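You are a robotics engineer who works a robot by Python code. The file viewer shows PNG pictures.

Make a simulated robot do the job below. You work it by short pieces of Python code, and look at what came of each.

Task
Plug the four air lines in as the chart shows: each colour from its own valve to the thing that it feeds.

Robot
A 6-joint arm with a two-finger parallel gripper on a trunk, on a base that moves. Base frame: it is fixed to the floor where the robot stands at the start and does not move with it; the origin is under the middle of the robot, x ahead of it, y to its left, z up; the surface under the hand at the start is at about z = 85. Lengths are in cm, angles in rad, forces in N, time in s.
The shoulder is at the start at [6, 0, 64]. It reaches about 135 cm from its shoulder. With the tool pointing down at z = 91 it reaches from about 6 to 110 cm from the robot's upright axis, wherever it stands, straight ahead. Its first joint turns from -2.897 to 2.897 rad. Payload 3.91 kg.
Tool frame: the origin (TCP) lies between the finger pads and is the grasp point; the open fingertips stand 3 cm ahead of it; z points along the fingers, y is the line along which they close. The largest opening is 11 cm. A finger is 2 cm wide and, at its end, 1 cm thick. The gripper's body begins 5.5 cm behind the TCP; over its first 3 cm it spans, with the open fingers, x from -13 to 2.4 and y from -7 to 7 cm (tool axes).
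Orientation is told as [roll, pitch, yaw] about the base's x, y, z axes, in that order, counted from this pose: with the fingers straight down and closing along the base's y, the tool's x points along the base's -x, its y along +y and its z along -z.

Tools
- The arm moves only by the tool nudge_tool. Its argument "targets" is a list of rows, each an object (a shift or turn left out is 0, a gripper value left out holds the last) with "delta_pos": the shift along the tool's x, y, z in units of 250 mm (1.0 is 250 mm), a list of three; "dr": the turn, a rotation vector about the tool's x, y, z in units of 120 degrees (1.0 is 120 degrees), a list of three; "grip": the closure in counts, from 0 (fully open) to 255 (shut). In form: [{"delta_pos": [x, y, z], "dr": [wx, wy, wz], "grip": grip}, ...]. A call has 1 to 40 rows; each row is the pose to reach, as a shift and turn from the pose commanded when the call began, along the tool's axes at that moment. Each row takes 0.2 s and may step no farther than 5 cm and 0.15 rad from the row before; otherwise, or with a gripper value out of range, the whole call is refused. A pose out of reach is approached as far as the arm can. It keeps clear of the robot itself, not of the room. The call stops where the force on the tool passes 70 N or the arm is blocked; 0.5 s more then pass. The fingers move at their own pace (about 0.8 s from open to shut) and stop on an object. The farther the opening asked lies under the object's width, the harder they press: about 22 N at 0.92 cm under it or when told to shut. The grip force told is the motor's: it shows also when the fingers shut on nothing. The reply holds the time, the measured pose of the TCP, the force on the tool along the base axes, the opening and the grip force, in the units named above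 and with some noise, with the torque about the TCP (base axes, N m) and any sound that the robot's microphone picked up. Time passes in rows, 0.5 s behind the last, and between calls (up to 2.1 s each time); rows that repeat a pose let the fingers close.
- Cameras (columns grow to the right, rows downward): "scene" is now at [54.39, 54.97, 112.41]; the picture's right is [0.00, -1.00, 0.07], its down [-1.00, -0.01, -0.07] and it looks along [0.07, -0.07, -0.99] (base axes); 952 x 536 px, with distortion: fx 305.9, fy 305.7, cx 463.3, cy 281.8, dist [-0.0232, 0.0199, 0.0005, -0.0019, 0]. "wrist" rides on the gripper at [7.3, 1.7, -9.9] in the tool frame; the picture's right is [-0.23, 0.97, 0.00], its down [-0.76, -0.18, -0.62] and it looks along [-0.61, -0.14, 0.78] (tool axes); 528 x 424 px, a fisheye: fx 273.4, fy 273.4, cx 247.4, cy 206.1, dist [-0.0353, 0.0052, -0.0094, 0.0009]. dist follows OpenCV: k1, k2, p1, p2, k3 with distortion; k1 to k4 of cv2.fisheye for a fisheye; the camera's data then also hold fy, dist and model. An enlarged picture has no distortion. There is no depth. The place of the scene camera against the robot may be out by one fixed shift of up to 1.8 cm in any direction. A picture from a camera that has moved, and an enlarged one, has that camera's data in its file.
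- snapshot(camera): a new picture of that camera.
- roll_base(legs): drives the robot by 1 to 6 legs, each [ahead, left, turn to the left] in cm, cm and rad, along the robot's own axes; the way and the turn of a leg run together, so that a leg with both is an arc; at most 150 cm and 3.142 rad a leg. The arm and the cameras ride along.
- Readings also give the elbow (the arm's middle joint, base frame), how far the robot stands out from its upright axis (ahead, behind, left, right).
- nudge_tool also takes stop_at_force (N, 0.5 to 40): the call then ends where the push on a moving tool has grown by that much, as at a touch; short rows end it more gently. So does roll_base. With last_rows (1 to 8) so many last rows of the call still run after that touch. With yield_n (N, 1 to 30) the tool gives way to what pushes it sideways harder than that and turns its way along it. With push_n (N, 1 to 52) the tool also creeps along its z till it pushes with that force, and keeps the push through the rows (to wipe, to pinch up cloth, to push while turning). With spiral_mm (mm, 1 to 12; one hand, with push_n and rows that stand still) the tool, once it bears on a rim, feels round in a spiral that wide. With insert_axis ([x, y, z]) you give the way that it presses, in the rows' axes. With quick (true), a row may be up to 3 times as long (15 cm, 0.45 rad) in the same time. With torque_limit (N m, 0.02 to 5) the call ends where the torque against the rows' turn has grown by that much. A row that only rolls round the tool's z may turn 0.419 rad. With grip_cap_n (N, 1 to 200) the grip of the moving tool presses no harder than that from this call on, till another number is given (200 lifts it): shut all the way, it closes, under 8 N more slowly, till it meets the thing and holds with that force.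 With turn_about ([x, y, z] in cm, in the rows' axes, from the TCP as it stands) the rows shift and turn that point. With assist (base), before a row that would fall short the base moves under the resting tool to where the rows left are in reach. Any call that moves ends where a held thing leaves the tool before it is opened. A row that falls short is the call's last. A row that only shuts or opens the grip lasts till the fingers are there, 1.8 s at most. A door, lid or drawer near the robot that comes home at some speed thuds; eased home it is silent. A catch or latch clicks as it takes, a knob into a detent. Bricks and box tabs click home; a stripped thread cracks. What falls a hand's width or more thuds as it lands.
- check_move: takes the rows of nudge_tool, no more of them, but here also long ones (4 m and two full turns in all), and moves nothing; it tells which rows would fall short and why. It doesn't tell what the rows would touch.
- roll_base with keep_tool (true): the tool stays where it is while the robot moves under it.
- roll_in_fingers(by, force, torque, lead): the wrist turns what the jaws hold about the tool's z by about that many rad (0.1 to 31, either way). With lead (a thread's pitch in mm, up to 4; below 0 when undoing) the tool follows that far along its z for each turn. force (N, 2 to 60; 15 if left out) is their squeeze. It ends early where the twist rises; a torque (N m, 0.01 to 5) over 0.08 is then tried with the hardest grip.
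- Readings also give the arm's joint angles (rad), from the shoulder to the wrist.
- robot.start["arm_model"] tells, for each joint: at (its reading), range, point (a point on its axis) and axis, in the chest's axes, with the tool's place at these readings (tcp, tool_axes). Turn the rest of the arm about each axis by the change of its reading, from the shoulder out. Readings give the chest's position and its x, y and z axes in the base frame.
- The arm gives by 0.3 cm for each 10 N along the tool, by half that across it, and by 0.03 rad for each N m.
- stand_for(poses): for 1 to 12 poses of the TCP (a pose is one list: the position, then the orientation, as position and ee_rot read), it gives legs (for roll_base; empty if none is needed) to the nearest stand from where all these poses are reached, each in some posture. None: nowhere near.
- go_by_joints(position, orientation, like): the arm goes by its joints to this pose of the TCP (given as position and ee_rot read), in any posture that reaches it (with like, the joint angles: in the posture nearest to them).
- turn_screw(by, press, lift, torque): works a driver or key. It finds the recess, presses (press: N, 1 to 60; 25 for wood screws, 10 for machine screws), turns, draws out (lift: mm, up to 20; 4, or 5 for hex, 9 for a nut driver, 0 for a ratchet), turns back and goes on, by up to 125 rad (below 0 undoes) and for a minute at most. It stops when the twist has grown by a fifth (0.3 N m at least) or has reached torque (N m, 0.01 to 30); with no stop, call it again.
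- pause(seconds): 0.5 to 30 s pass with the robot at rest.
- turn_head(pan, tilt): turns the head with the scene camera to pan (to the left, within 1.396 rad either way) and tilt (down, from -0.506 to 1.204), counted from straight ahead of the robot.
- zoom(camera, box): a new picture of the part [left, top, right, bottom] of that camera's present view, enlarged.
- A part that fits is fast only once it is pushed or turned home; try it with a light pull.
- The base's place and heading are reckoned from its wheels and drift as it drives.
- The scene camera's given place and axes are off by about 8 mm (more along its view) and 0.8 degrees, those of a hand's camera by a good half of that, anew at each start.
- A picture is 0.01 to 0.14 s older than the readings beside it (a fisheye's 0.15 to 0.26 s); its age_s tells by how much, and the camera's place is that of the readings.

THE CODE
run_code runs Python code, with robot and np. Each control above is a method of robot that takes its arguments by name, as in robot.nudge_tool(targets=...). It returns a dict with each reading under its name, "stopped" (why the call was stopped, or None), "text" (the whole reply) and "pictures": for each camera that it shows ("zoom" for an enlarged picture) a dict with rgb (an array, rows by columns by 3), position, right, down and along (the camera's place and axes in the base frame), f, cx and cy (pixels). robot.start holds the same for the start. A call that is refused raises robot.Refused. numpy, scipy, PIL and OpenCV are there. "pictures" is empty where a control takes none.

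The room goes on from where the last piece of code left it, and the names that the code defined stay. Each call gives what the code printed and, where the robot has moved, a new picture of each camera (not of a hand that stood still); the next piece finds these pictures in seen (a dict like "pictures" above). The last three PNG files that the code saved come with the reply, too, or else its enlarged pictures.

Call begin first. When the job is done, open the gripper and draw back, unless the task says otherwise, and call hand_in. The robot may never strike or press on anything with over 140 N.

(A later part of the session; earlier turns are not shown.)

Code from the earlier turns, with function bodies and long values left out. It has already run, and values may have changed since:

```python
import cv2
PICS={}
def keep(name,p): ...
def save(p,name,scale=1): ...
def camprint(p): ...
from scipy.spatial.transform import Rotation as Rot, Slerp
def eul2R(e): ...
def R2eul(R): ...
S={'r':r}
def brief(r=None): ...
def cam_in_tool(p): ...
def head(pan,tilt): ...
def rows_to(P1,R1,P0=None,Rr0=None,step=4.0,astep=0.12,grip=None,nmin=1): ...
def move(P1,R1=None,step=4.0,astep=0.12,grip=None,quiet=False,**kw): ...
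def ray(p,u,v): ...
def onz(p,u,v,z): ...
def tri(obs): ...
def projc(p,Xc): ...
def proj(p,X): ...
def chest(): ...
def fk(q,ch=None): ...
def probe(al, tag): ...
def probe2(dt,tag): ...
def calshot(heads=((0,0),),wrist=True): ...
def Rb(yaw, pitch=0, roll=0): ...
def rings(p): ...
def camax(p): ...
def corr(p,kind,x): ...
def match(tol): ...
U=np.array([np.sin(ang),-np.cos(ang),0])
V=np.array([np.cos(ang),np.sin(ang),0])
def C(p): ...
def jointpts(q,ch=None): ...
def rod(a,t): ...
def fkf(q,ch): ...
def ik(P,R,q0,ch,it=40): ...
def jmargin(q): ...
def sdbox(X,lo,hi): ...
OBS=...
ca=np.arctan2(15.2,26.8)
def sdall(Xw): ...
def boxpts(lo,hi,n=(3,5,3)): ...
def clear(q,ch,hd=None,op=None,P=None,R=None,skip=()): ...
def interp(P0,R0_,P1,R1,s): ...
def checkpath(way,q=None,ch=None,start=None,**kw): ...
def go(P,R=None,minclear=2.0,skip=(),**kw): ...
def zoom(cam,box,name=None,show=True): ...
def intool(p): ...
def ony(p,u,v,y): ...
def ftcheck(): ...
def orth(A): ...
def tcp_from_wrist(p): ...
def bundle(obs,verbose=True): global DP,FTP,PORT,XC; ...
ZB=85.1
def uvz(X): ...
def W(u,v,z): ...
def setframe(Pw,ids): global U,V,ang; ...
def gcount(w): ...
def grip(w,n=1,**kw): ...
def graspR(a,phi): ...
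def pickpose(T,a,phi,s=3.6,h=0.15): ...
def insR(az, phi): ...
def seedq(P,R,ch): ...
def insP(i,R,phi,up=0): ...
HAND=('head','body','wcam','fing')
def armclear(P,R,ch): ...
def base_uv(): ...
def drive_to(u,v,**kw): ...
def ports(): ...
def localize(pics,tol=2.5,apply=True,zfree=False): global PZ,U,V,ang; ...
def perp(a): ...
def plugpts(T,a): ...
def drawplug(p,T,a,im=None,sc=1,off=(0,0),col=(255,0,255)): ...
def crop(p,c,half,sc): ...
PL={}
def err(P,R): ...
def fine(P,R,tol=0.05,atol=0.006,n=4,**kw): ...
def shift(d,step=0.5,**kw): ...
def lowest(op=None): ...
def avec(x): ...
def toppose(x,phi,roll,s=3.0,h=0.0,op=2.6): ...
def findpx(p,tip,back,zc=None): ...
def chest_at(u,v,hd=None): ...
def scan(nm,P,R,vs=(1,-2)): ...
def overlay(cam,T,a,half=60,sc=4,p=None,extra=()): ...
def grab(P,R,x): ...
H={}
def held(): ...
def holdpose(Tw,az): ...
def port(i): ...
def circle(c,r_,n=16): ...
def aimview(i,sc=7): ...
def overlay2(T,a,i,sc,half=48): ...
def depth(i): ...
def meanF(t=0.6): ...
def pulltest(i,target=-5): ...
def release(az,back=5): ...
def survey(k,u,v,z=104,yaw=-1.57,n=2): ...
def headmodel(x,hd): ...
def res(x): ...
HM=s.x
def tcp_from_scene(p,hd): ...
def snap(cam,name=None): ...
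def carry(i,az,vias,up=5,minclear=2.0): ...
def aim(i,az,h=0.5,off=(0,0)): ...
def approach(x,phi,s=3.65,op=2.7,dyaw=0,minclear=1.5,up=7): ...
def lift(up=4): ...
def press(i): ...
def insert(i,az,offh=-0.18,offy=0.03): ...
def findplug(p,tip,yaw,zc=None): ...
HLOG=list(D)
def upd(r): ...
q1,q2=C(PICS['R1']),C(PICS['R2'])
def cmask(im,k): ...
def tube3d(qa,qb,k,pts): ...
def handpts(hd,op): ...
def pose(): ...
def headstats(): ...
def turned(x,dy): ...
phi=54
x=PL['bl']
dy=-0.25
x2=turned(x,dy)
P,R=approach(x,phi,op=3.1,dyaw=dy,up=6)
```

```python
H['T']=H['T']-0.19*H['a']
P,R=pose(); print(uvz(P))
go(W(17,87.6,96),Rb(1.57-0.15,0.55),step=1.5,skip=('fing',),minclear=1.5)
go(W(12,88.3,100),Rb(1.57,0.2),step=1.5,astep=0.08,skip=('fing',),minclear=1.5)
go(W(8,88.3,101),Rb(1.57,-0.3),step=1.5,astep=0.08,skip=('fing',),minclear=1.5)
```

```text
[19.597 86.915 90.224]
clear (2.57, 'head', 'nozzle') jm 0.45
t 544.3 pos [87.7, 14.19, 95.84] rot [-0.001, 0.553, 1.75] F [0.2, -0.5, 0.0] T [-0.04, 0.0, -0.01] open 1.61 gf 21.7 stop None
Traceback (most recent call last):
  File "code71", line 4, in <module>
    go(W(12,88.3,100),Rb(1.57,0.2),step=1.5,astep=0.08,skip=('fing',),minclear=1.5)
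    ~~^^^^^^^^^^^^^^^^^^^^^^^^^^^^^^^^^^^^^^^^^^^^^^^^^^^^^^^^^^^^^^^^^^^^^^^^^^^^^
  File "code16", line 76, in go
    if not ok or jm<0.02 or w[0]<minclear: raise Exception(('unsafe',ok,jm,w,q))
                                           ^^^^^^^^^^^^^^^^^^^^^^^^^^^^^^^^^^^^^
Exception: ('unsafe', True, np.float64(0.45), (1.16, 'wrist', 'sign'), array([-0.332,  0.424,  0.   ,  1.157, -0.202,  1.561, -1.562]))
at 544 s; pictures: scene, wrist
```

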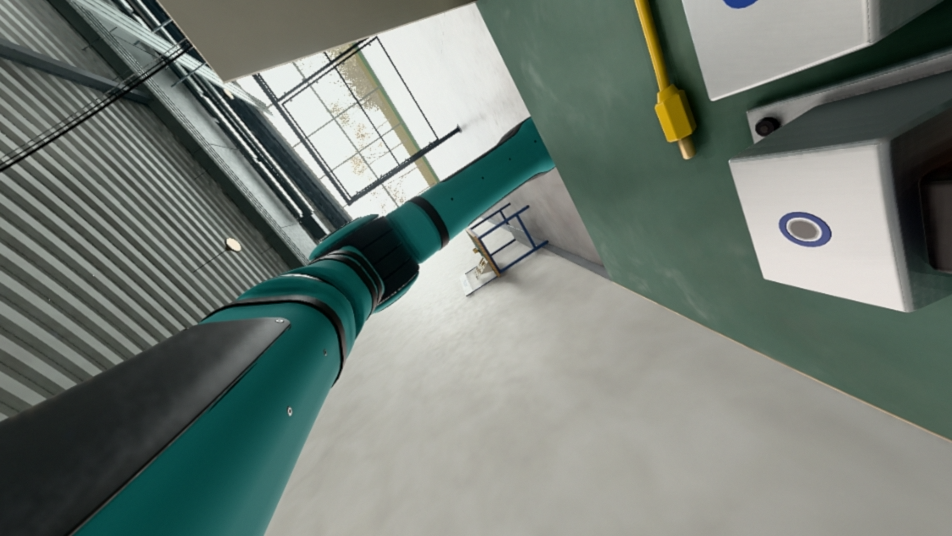

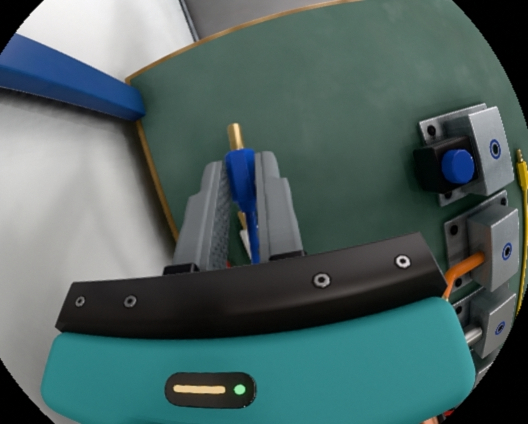

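```python
go(W(12,88.3,100),rod(U,0.15)@Rb(1.57,0.2),step=1.5,astep=0.08,skip=('fing',),minclear=1.5)
go(W(8,88.3,101),rod(U,0.18)@Rb(1.57,-0.3),step=1.5,astep=0.08,skip=('fing',),minclear=1.5)
zoom('wrist',[120,20,400,280]);
```

```text
clear (3.64, 'body', 'wall') jm 0.5
t 546.1 pos [86.83, 18.98, 99.98] rot [-0.149, 0.197, 1.869] F [0.3, -0.1, 0.2] T [-0.01, -0.01, 0.0] open 1.61 gf 22.1 stop None
clear (3.79, 'wrist', 'sign') jm 0.62
t 548.1 pos [85.46, 22.87, 101.06] rot [-0.192, -0.29, 1.954] F [0.1, 0.1, -0.9] T [-0.05, 0.02, -0.01] open 1.61 gf 22.0 stop None
at 548 s; pictures: scene, wrist, 842_zoom.png
```

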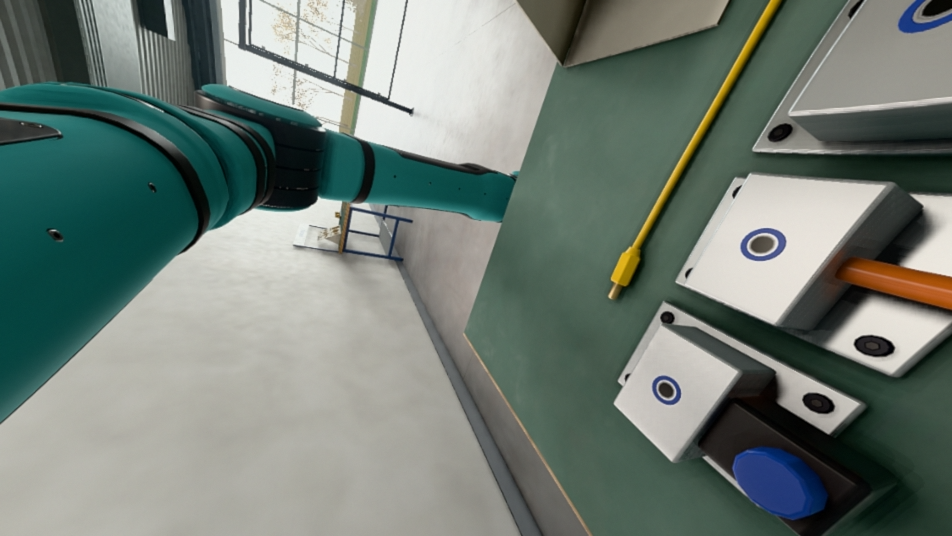

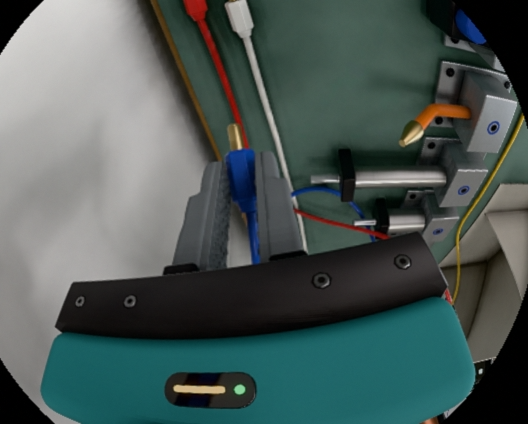

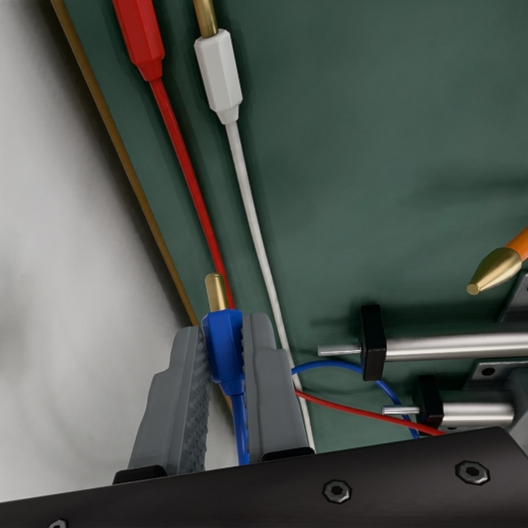

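```python
az=np.pi-0.4; hh=np.cos(az)*U+np.sin(az)*V
Pi,Ri=holdpose(port(4)+[0,0,2.0],az); P0,Ra=pose()
way=[(W(3,77,104),interp(P0,Ra,Pi,Ri,0.6)[1]),(Pi-12*hh+[0,0,4],Ri),(Pi-6*hh,Ri),(Pi,Ri)]
print(checkpath(way))
def follow(way,minclear=2.0):
    c=checkpath(way,skip=('fing',)); print('path',c[:3])
    if not c[0] or c[1]<0.03 or c[2][0]<minclear: raise Exception('unsafe path')
    for Pw,Rw in way:
        r=move(Pw,Rw,step=1.5,astep=0.08,quiet=True); brief(r)
        if r['stopped'] or r['opening']<1.2: raise Exception('stopped')
follow(way[:3]); save(aimview(4,sc=5),'a')
```

```text
(True, np.float64(0.53), (3.08, 'head', 'chart'), array([-0.458, -0.057,  0.   ,  1.987,  1.041,  0.938, -1.578]))
path (True, np.float64(0.53), (3.99, 'head', 'chart'))
t 550.6 pos [73.07, 23.97, 103.87] rot [-0.13, -0.69, 1.726] F [0.2, 0.0, -0.3] T [-0.05, -0.03, -0.03] open 1.61 gf 22.1 stop None
t 554.2 pos [55.48, 24.09, 100.53] rot [0.003, -0.935, 1.504] F [0.7, -0.7, -0.3] T [-0.01, 0.0, -0.01] open 1.61 gf 22.2 stop None
t 555.8 pos [55.76, 30.18, 96.55] rot [0.002, -0.941, 1.496] F [-1.0, 0.1, -0.1] T [0.0, 0.05, 0.03] open 1.61 gf 22.0 stop None
tip-port [ 5.383 -2.294  2.081] axis [-0.002  0.    -1.   ]
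at 556 s; pictures: scene, wrist, a.png
```

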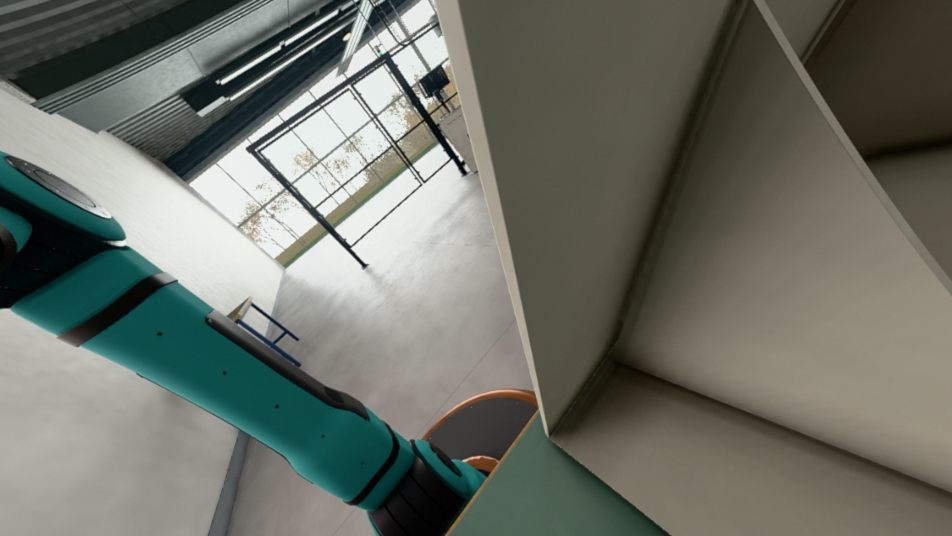

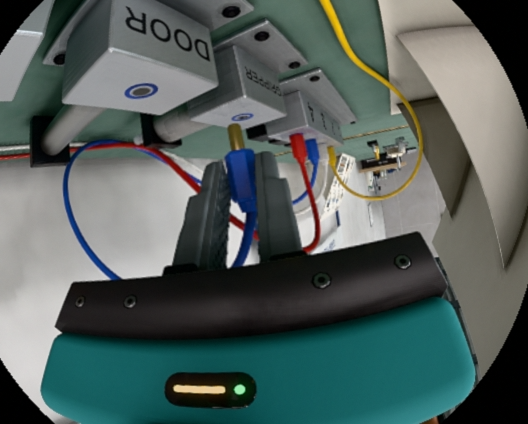

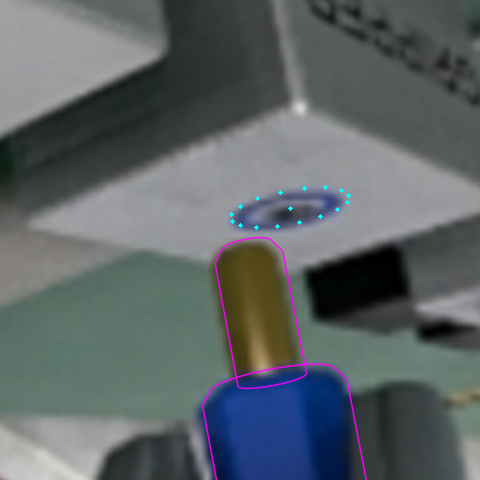

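```python
print(checkpath([way[3],holdpose(port(4)+[0,0,-1.7],az)],skip=('fing',)))
follow(way[3:])
aim(4,az,off=(-0.08*np.cos(az),-0.08*np.sin(az)))
```

```text
(True, np.float64(0.53), (2.04, 'wcam', 'devs'), array([-0.454, -0.035,  0.   ,  2.036,  1.088,  0.908, -1.656]))
path (True, np.float64(0.56), (3.05, 'head', 'chart'))
t 557.2 pos [56.22, 36.03, 96.27] rot [0.002, -0.941, 1.496] F [0.8, 0.2, -0.6] T [0.0, -0.01, 0.01] open 1.61 gf 22.5 stop None
fine 3 [-0.038  0.003 -0.039] 0.0021
tip-port [ 0.027 -0.026  0.465] axis [-0.002  0.    -1.   ]
t 560.8 pos [56.26, 35.98, 94.95] rot [0.002, -0.944, 1.498] F [-0.3, -0.6, -0.4] T [-0.02, 0.03, -0.02] open 1.61 gf 21.8 stop None
at 561 s; pictures: scene, wrist, a.png
```

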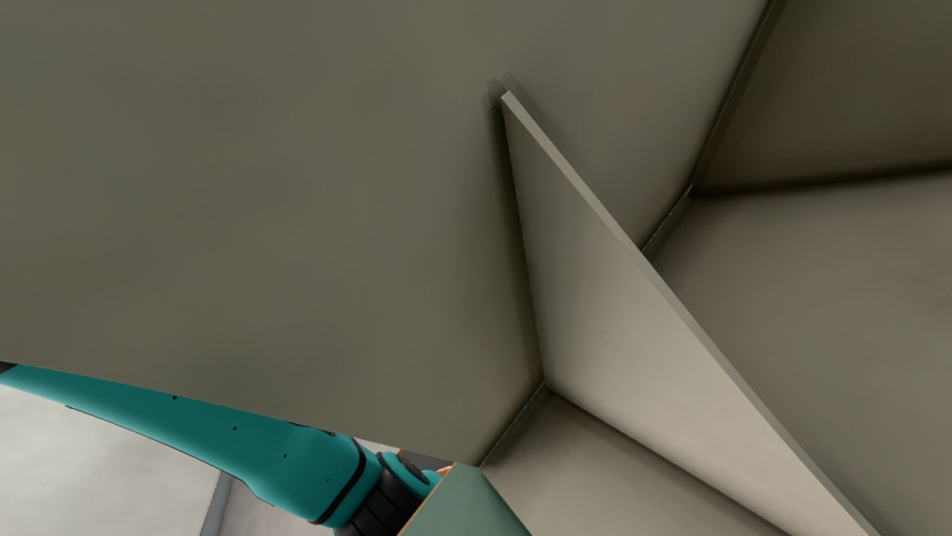

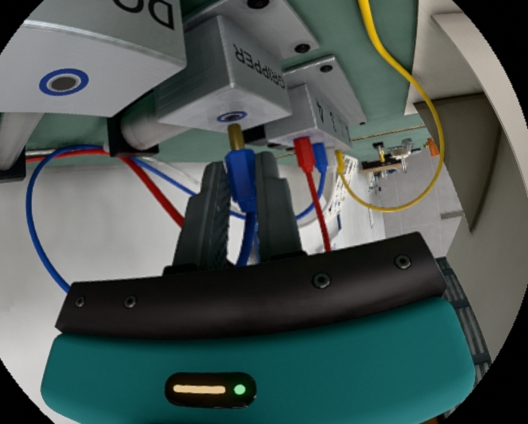

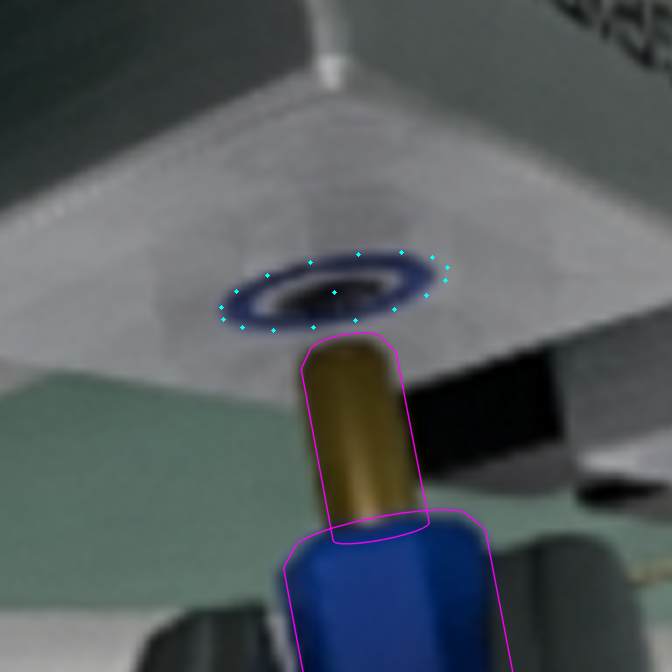

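```python
res_=insert(4,az,offh=-0.04,offy=0.0); print(res_)
if res_=='snap':
    ok=pulltest(4); print(ok)
    if ok: release(az)
```

```text
fine 2 [-0.024 -0.015 -0.021] 0.0042
t 565.2 pos [56.18, 35.98, 93.93] rot [-0.01, -0.937, 1.509] F [1.1, -0.6, -3.1] T [-0.08, -0.05, -0.01] open 1.61 gf 21.9 stop stopped in row 14: the force on the tool changed by as much as was asked; the commanded pose now lies on the row's line, as far along as the tool got
    {'stopped in row 14': "the force on the tool changed by as much as was asked; the commanded pose now lies on the row's line, as far along as the tool got"}
depth [ 0.071 -0.036 -0.657]
[ 0.23 -0.76 -2.92] [ 0.066 -0.033 -0.625]
t 571.1 pos [56.28, 35.93, 92.85] rot [-0.006, -0.954, 1.509] F [-3.3, -0.3, 15.6] T [0.32, 0.13, 0.05] open 1.61 gf 21.7 stop None
    {'heard': 'snap'}
depth [ 0.063 -0.012 -1.595] snap
tip-port [ 0.063 -0.012 -1.595] axis [-0.008  0.009 -1.   ]
snap
  Fz [-3.91  0.35 16.32] depth -1.6
  Fz [-1.26 -2.39  2.89] depth -1.59
  Fz [-4.03 -2.54 -1.92] depth -1.6
  Fz [-1.94 -3.68 -4.45] depth -1.6
  rest [-1.06 -3.71 -2.16]
True
t 577.4 pos [56.19, 36.11, 92.88] rot [-0.009, -0.946, 1.508] F [-0.4, -0.8, -0.3] T [0.01, -0.02, 0.0] open 3.03 gf 0.1 stop None
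    {'mean force': [-0.26, -1.36, -0.41]}
clear (3.44, 'head', 'chart') jm 0.53
t 578.9 pos [55.99, 32.11, 95.34] rot [-0.009, -0.946, 1.508] F [-0.3, -0.1, 0.8] T [0.0, -0.02, -0.02] open 3.03 gf 0.0 stop None
at 579 s; pictures: scene, wrist, a.png
```

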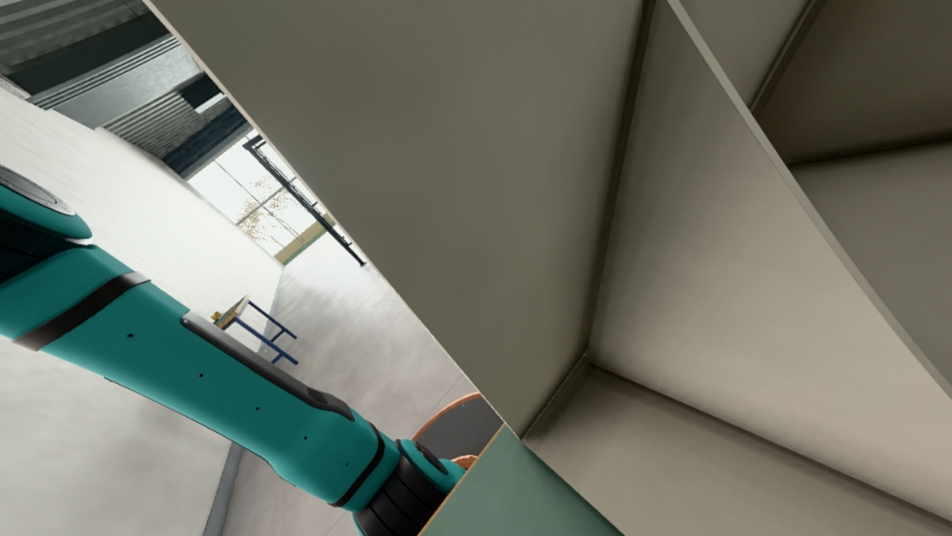

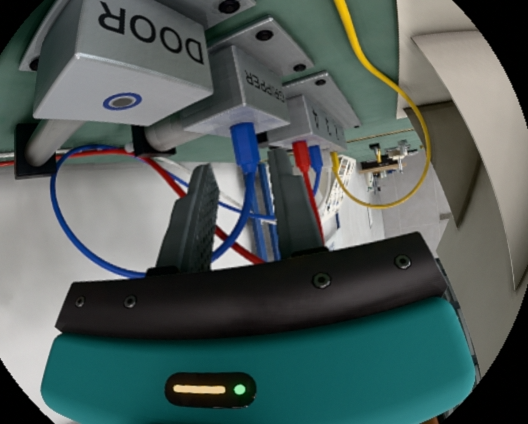

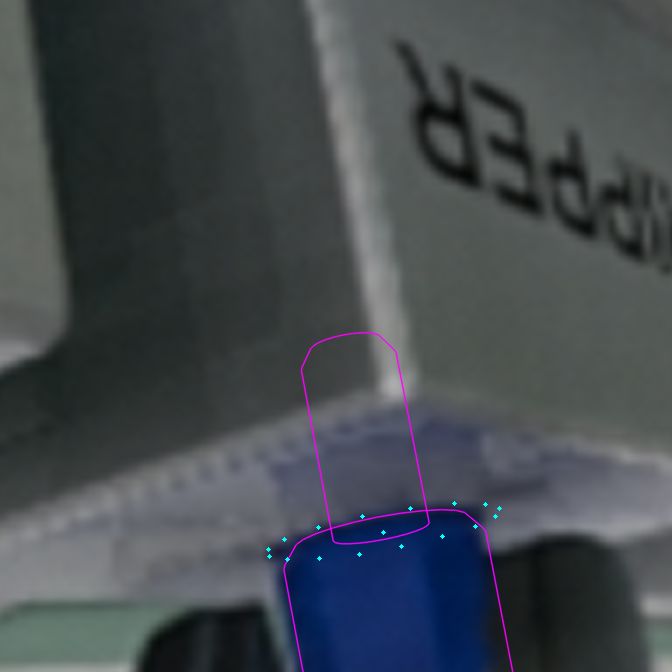

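```python
P,R=pose(); go(W(4,62,101),R,skip=('fing',))
go(W(18,66,112),Rb(1.57,0)); head(0,0); p=snap('scene','R3'); localize([p])
for k in('yel','wh','red'):
    x,im=findplug(p,PL[k][:2],PL[k][2]); print(k,PL[k],x); PL[k]=x
us=[6,12,18,24,30,36,42]; print(us)
x=PL['yel']
for ph in(54,):
    scan('yel',*pickpose(W(x[0],x[1],0),avec(x),ph),vs=(-1,))
    P,R=pickpose(W(x[0],x[1],0),avec(x),ph); ch=chest_at(24,-1); qq=seedq(P,R,ch); print(qq,[clear(qq,ch,hd=hd,skip=('fing',)) for hd in((1.39,.4),(-1.39,.4))])
    for i in(5,6,7):
        R=insR(np.pi-0.4,ph); scan('port%d'%i,insP(i,R,ph),R,vs=(-1,))
scan('stage pick',*pickpose(W(27,84,0),U,54),vs=(-1,))
```

```text
clear (4.75, 'head', 'chart') jm 0.54
t 580.4 pos [59.3, 17.95, 101.21] rot [-0.007, -0.946, 1.508] F [-0.2, 0.1, 0.1] T [0.02, 0.05, 0.04] open 3.03 gf 0.0 stop None
clear (7.04, 'fing', 'nozzle') jm 0.35
t 582.9 pos [67.54, 6.2, 112.04] rot [0.004, 0.003, 1.903] F [-0.1, -0.8, -0.1] T [0.02, -0.03, -0.01] open 3.03 gf 0.1 stop None
head [0.0, 0.0] None None [73.3, 30.5, 30.5, 30.5]
loc n 3 ids [5, 6, 7] shift [-0.01   0.002  0.     0.   ] rms px 0.01633144981017614
frame [-0.73   1.738  0.   ] 18.92596413727418
yel [11.758 56.169  0.031] [11.773 56.184  0.033]
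wh [15.781 89.538  0.043] [15.787 89.563  0.028]
red [18.171 92.486  6.242] [18.213 92.513  6.238]
[6, 12, 18, 24, 30, 36, 42]
yel                v -1 [2.6 3.2 3.7 4.1 4.4 4.6 4.8]
[-0.868  0.058  0.     1.937 -0.54   1.502 -0.925] [(1.72, 'body', 'devs'), (-0.76, 'head', 'devs')]
port5              v -1 [5.9 5.9 5.9 5.9 5.9 5.9 5.9]
port6              v -1 [5.9 5.9 5.9 5.9 5.9 5.9 5.9]
port7              v -1 [8.6 8.6 8.6 8.6 8.6 8.6 8.6]
stage pick         v -1 [6.6 6.6 6.6 6.6 6.6 6.6 6.6]
at 585 s; pictures: scene, wrist
```

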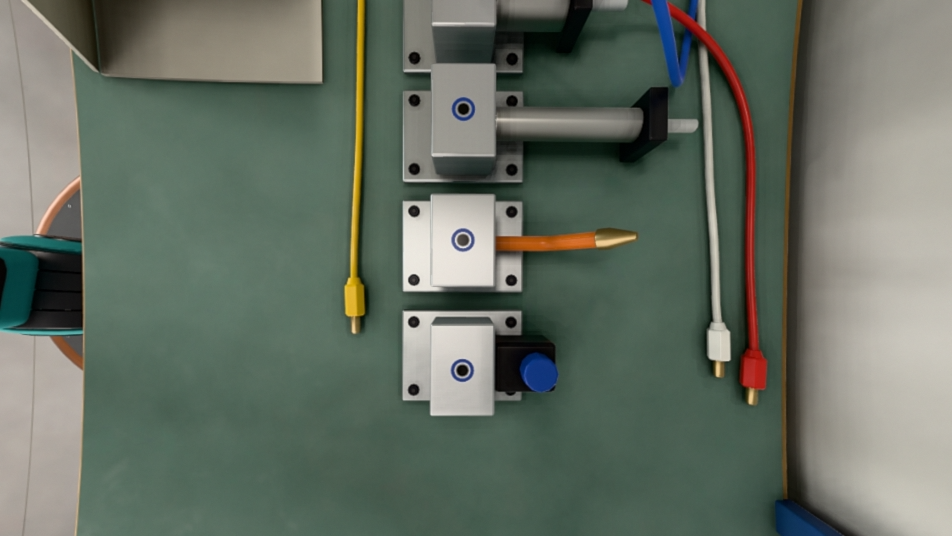

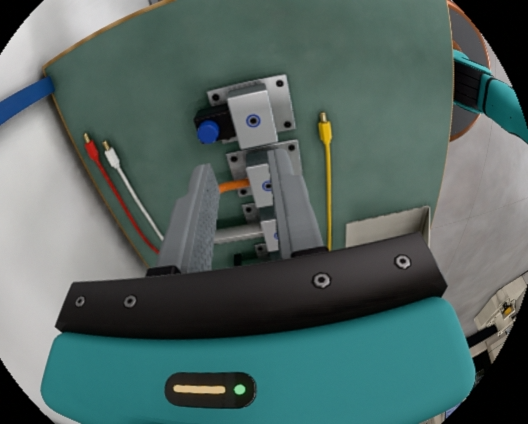

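```python
drive_to(20,-1.5)
survey('yel',20,62,104,yaw=1.57)
head(1.39,0.4); phi=54
go(W(12,56,100),graspR(avec(PL['yel']),70),skip=('fing',))
P,R=approach(PL['yel'],phi,s=3.75,op=2.7,up=6)
r=grab(P,R,PL['yel']); lift(4.0)
```

```text
leg [  3.7 -13.3   0. ] clear (16.87, 'fing', 'knob')
t 586.4 pos [71.34, -7.09, 111.91] rot [0.004, 0.003, 1.903] F [-0.5, 0.0, -0.8] T [0.03, -0.02, 0.01] open 3.03 gf 0.0 stop None
base [20.318 -1.565 -0.326]
head [0.0, 0.0] None None [73.3, 30.5, 30.5, 30.5]
loc n 4 ids [6, 7] shift [ 0.008 -0.09  -0.     0.001] rms px 0.02061960305272021
frame [-0.725  1.666  0.   ] 18.90992127787558
base [20.25 -1.53 -0.33]
[11.773 56.184  0.033] [array([11.793, 56.203,  0.035]), array([11.793, 56.194,  0.032])]
head [1.388, 0.398] None None [66.5, 30.5, 30.5, 30.5]
clear (7.36, 'head', 'chart') jm 0.49
t 592.8 pos [56.1, 8.43, 99.74] rot [-0.002, 0.345, 1.933] F [-0.1, 0.1, -0.6] T [0.04, 0.0, 0.02] open 3.03 gf 0.1 stop None
t 593.7 pos [56.08, 8.41, 99.79] rot [0.0, 0.345, 1.933] F [-0.5, 0.3, -0.4] T [-0.03, 0.0, -0.02] open 2.71 gf 0.0 stop None
    {'mean force': [0.07, -0.2, 0.1]}
to bottom (True, np.float64(0.45), (1.62, 'body', 'devs'))
fine 2 [ 0.055 -0.032 -0.038] 0.0033
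t 599.8 pos [54.57, 13.22, 88.12] rot [-0.003, 0.629, 1.931] F [-0.5, 0.0, 0.0] T [0.03, 0.02, 0.03] open 2.71 gf 0.0 stop None
low 0.02393678326876625 [-0.01   0.011  0.067]
t 600.8 pos [54.6, 13.25, 88.14] rot [0.002, 0.622, 1.931] F [1.3, 0.3, -0.3] T [-0.04, -0.01, 0.01] open 1.61 gf 22.3 stop None
    {'mean force': [-0.11, -0.31, 0.0]}
low 0.03443621651810247
in hand [2.554 0.    4.605] [0.813 0.    0.582] 54.401298342566086
t 602.4 pos [54.51, 13.2, 92.12] rot [0.002, 0.622, 1.932] F [0.1, -0.7, 0.1] T [-0.01, 0.0, -0.02] open 1.61 gf 22.0 stop None
at 602 s; pictures: scene, wrist, b.png, a.png
```

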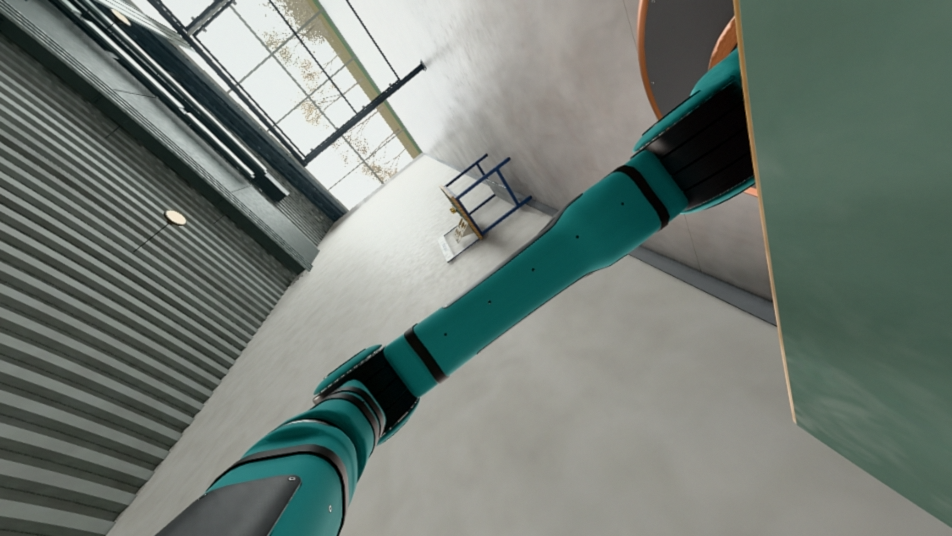

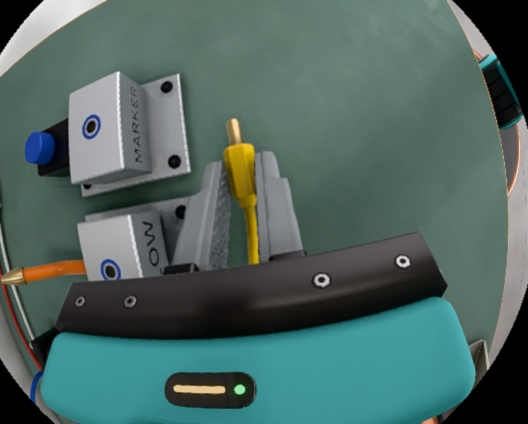

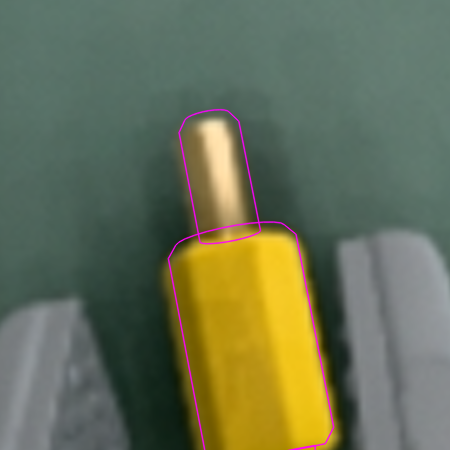

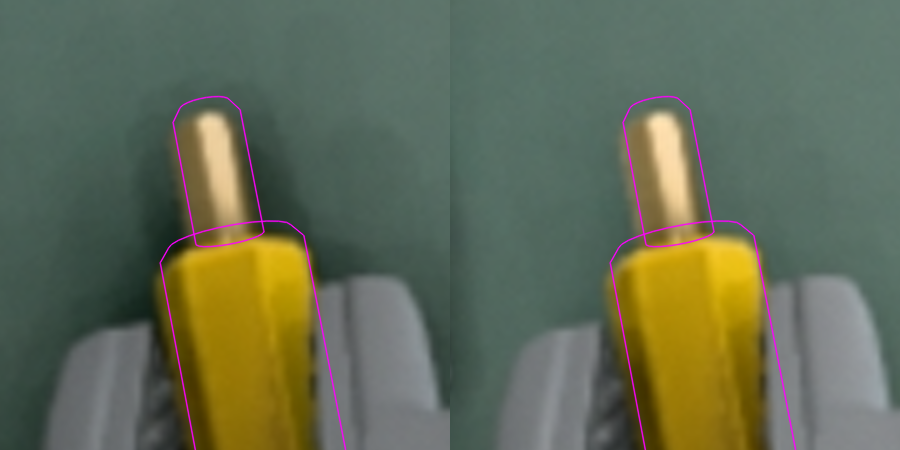

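```python
H['T']=H['T']-0.15*H['a']
P,R=pose(); go(W(8,56,97.5),R,step=1.5,skip=('fing',))
cl=[clear(S['r']['joint angles'],chest(),hd=(pn,0.4),skip=('fing',)) for pn in(0.7,0,-0.4,-0.7,-1.0,-1.39)]; print(cl)
assert min(c[0] for c in cl)>1.5
head(-1.39,0.4)
az=np.pi-0.4; hh=np.cos(az)*U+np.sin(az)*V
Pi,Ri=holdpose(port(5)+[0,0,2.5],az); P0,Ra=pose()
way=[(W(5,58,102),interp(P0,Ra,Pi,Ri,0.6)[1]),(Pi-5*hh+[0,0,2],Ri),(Pi,Ri)]
follow(way)
print(checkpath([holdpose(port(5)+[0,0,-1.7],az)],skip=('fing',)))
aim(5,az,off=(-0.06*np.cos(az),-0.06*np.sin(az)))
```

```text
clear (3.26, 'fore', 'chart') jm 0.4
t 603.8 pos [54.9, 12.3, 97.44] rot [0.0, 0.629, 1.932] F [-0.6, -0.9, -0.9] T [0.01, 0.01, 0.01] open 1.61 gf 22.2 stop None
[(3.77, 'wrist', 'chart'), (3.77, 'wrist', 'chart'), (3.77, 'wrist', 'chart'), (3.77, 'wrist', 'chart'), (3.77, 'wrist', 'chart'), (3.77, 'wrist', 'chart')]
head [-1.389, 0.4] None None [55.6, 30.5, 48.5, 30.5]
Traceback (most recent call last):
  File "code73", line 6, in follow
    c=checkpath(way,skip=('fing',)); print('path',c[:3])
  File "code16", line 69, in checkpath
    P,R=interp(P0,Ra,P1,R1,i/n); q,o=ik(P,R,q,ch); ok&=o; jm=min(jm,jmargin(q)); c=clear(q,ch,P=P,R=R,**kw)
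                                                                                   ~~~~~^^^^^^^^^^^^^^^^^^^
  File "code16", line 58, in clear
    for k,d in sdall(X).items():
               ~~~~~^^^
  File "code16", line 36, in sdall
    out['chart']=sdbox(Y,[-53.3,-0.3,0],[-11.2,0.8,cl+0.2])
                                                   ~~^~~~
TypeError: can only concatenate list (not "float") to list
at 607 s; pictures: scene, wrist
```

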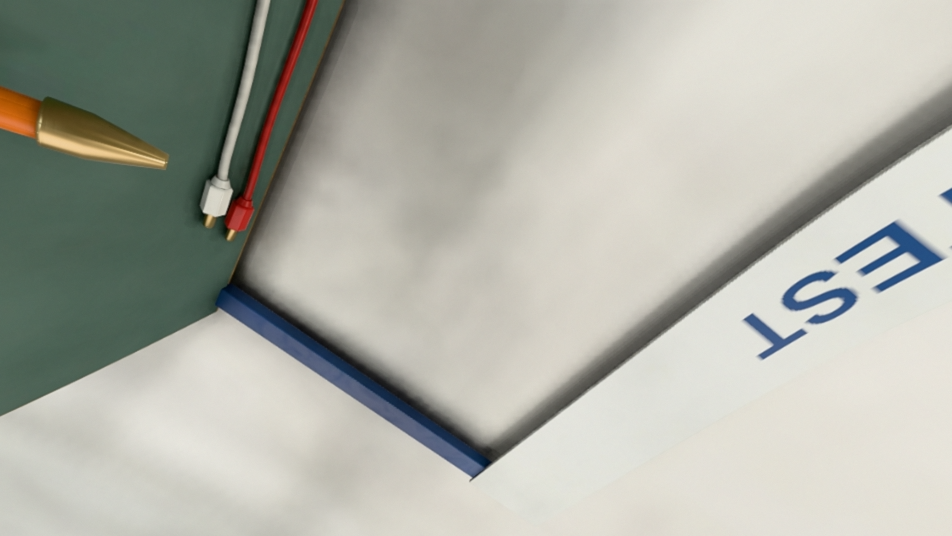

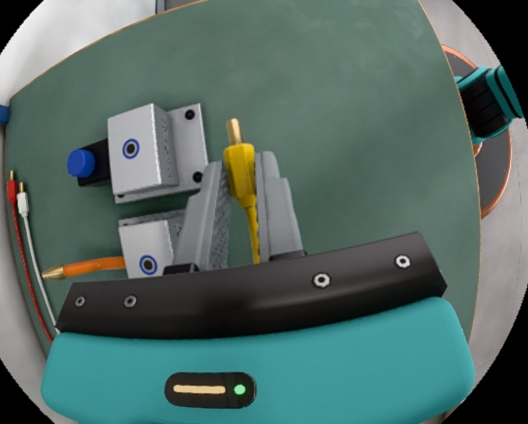

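```python
cl=np.hypot(15.2,26.8); print(ca,cl)
follow(way)
print(checkpath([holdpose(port(5)+[0,0,-1.7],az)],skip=('fing',)))
aim(5,az,off=(-0.06*np.cos(az),-0.06*np.sin(az)))
```

```text
0.5159255134652847 30.81038785864274
path (True, np.float64(0.44), (5.08, 'body', 'nozzle'))
t 609.9 pos [55.81, 15.84, 102.09] rot [-0.088, -0.322, 1.698] F [0.0, 0.6, 0.2] T [0.01, -0.01, -0.02] open 1.61 gf 22.4 stop None
t 612.3 pos [59.01, 21.55, 99.33] rot [0.0, -0.949, 1.502] F [0.1, -1.1, 0.3] T [-0.04, 0.0, 0.02] open 1.61 gf 22.3 stop None
t 613.7 pos [59.42, 26.53, 97.35] rot [-0.001, -0.947, 1.501] F [0.5, -0.4, -0.1] T [0.01, 0.01, -0.01] open 1.61 gf 22.3 stop None
(True, np.float64(0.56), (1.24, 'body', 'nozzle'), array([-0.517, -0.014,  0.   ,  2.009,  1.098,  0.86 , -1.623]))
fine 3 [-0.049 -0.037  0.052] 0.0091
tip-port [-0.021 -0.028  0.571] axis [-0.006  0.007 -1.   ]
t 616.7 pos [59.37, 26.44, 95.44] rot [-0.007, -0.958, 1.507] F [0.0, 0.0, 0.5] T [0.01, 0.0, -0.01] open 1.61 gf 22.0 stop None
at 617 s; pictures: scene, wrist, a.png
```

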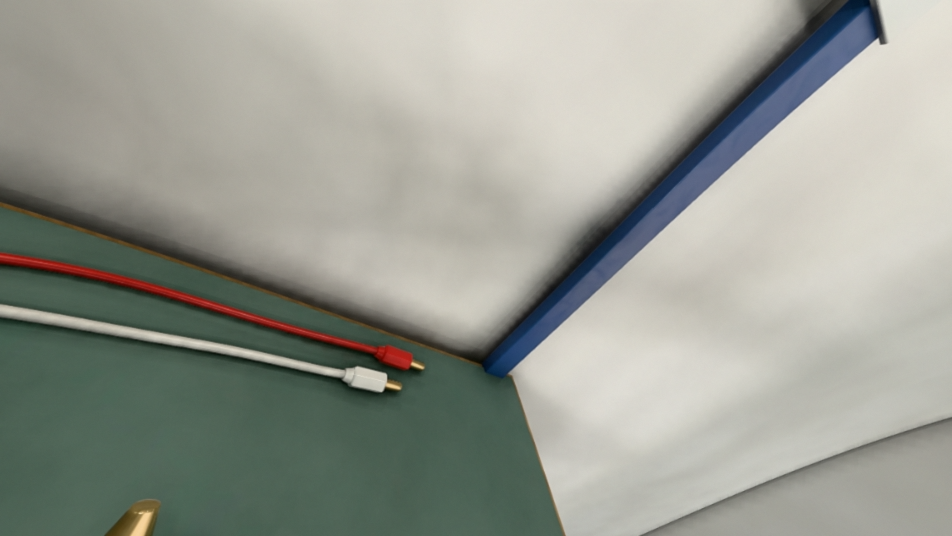

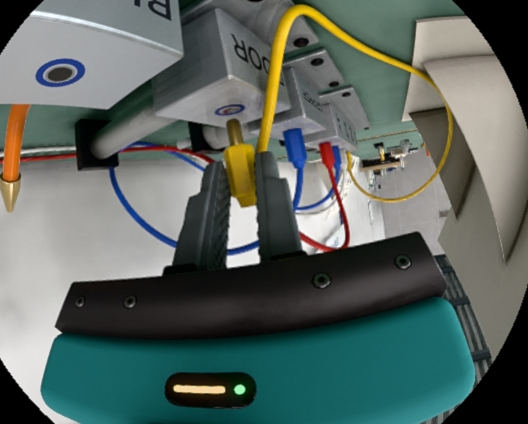

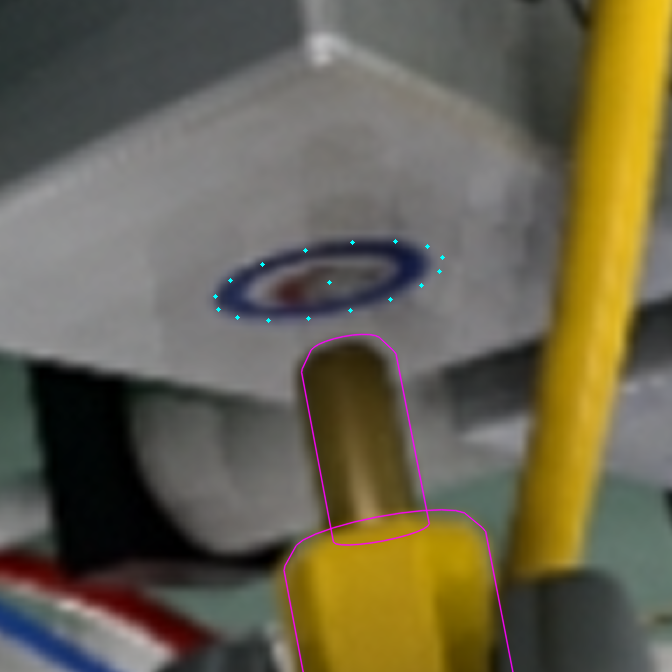

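```python
z=zoom('wrist',[150,60,350,280]); z=zoom('wrist',[200,0,500,240]); print(meanF())
q=C(snap('wrist'))
for u,v,wd in[(267,140,10),(275,70,11),(300,10,10),(350,40,8),(420,72,5)]:
    o,d=ray(q,u,v); print(uvz(o+d*0.6*273/wd), uvz(onz(q,u,v,ZB+.3)))
```

```text
[ 0.14 -0.3   0.84]
[-7.697 64.751 92.101] [-42.861  80.681  85.4  ]
[-5.824 62.601 88.83 ] [-13.07  65.15  85.4 ]
[-6.147 60.316 85.393] [-6.136 60.315 85.4  ]
[-11.262  58.378  85.655] [-11.765  58.386  85.4  ]
[-23.603  51.665  85.146] [-22.806  51.832  85.4  ]
at 617 s; pictures: scene, wrist, 961_zoom.png, 962_zoom.png
```

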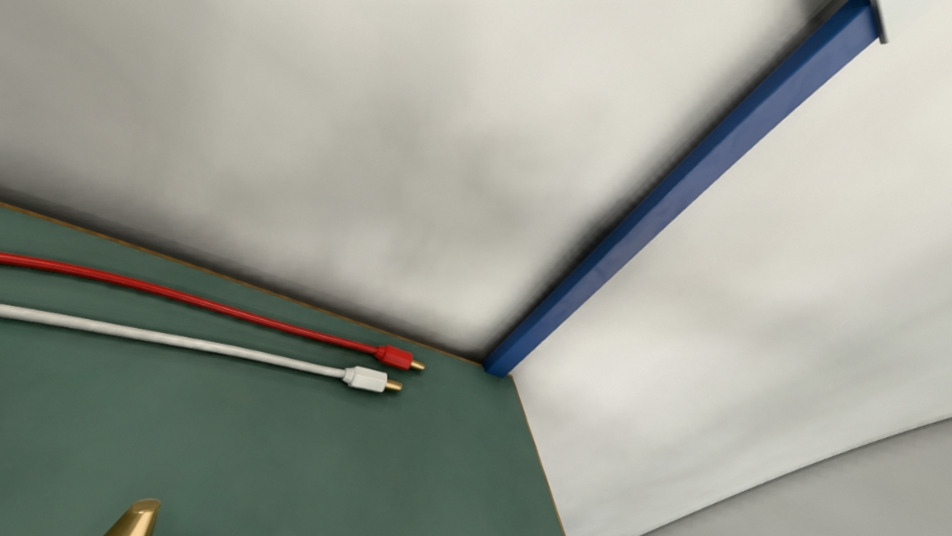

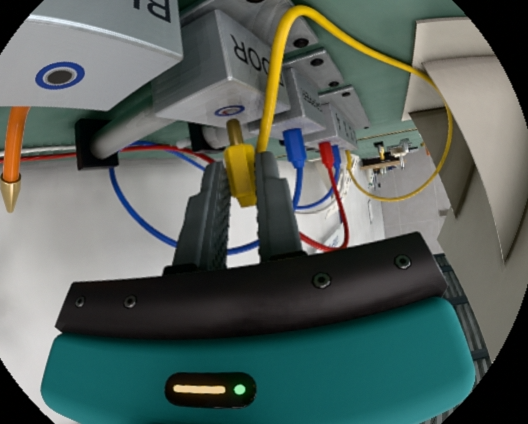

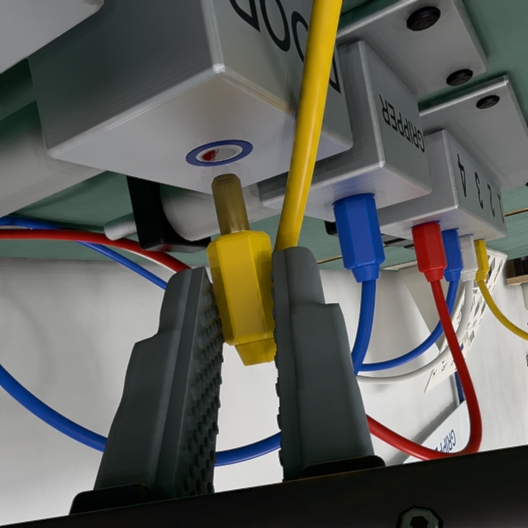

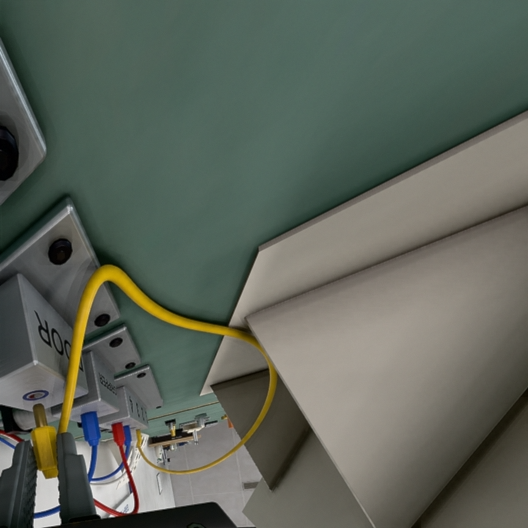

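```python
shift(np.array([0,0,2.0]),step=1)
head(-0.3,0.4); save(snap('scene'),'a')
head(0.0,0.4)
```

```text
t 618.3 pos [59.46, 26.45, 97.28] rot [-0.009, -0.96, 1.51] F [0.3, 0.6, -0.7] T [0.0, 0.0, 0.03] open 1.61 gf 22.2 stop None
head [-0.298, 0.4] None None [61.6, 30.5, 47.1, 30.5]
head [-0.002, 0.4] None None [60.8, 30.5, 47.1, 30.5]
at 621 s; pictures: scene, wrist, a.png
```

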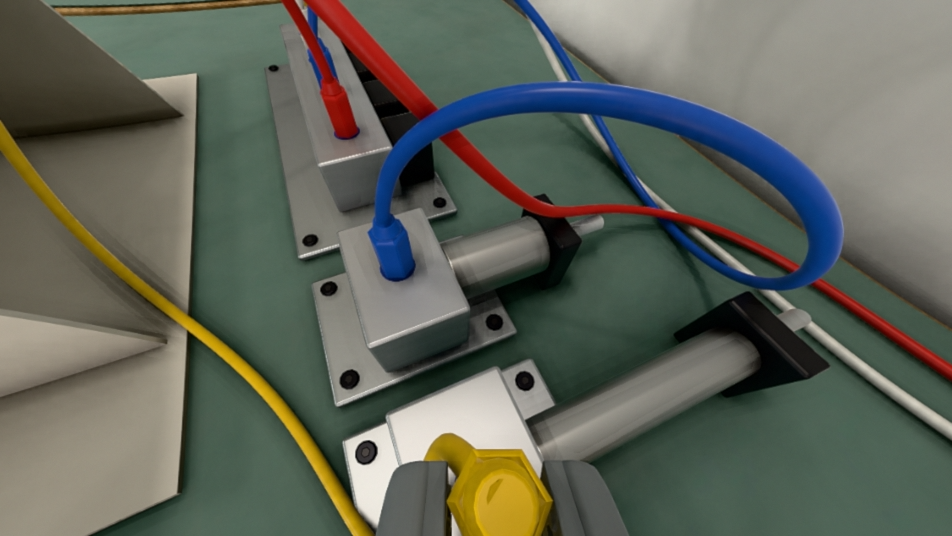

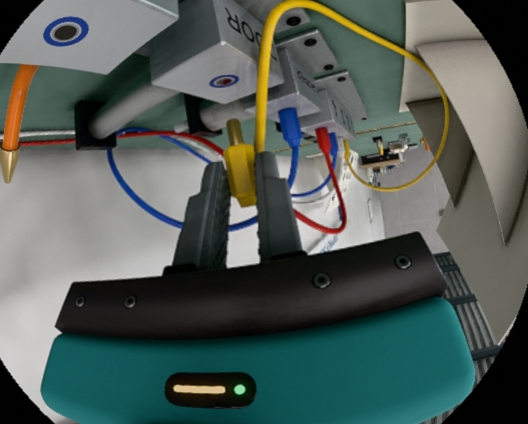

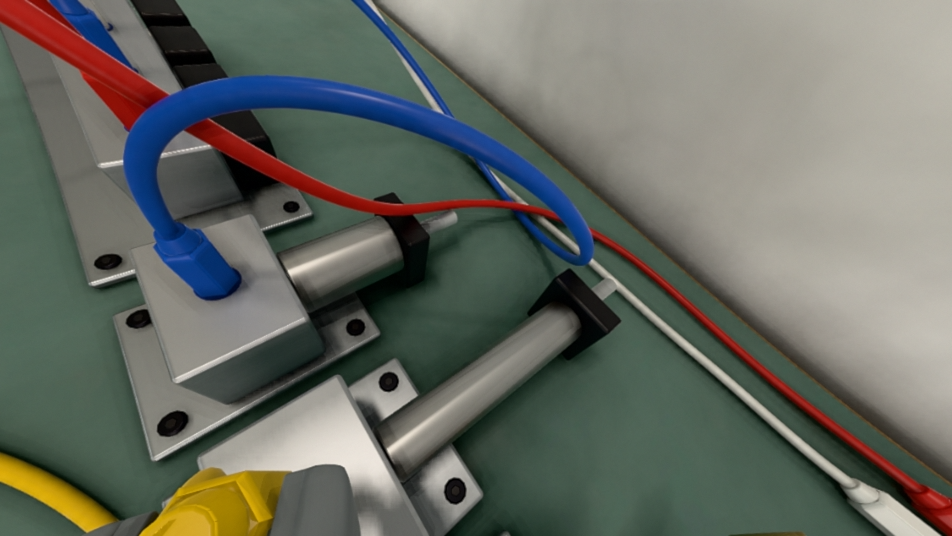

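```python
Ri=pose()[1]; Rl=graspR(U,54); ims=[]
for s_,Pw in[(0.35,W(0,61,100)),(0.7,W(5,58,100)),(1.0,W(10,56,98))]:
    Rw=interp(P0,Ri,P0,Rl,s_)[1]; go(Pw,Rw,step=1.5,astep=0.08,skip=('fing',))
    a=snap('scene'); w=snap('wrist'); ims.append(np.concatenate([cv2.resize(a['rgb'],(753,424)),w['rgb']],1))
save(np.concatenate(ims,0),'a')
```

```text
clear (6.47, 'body', 'nozzle') jm 0.64
t 623.4 pos [56.96, 21.58, 100.12] rot [-0.086, -0.401, 1.672] F [0.3, -0.2, -0.6] T [-0.02, 0.02, -0.03] open 1.61 gf 21.9 stop None
clear (7.87, 'head', 'chart') jm 0.57
t 625.7 pos [55.7, 15.68, 100.17] rot [-0.073, 0.158, 1.777] F [0.1, 0.6, -0.1] T [0.0, -0.04, 0.0] open 1.61 gf 21.7 stop None
clear (5.75, 'wrist', 'chart') jm 0.39
t 627.7 pos [55.45, 10.52, 97.94] rot [0.004, 0.625, 1.902] F [0.1, 0.3, 0.5] T [0.02, -0.01, -0.03] open 1.61 gf 22.0 stop None
at 628 s; pictures: scene, wrist, a.png
```

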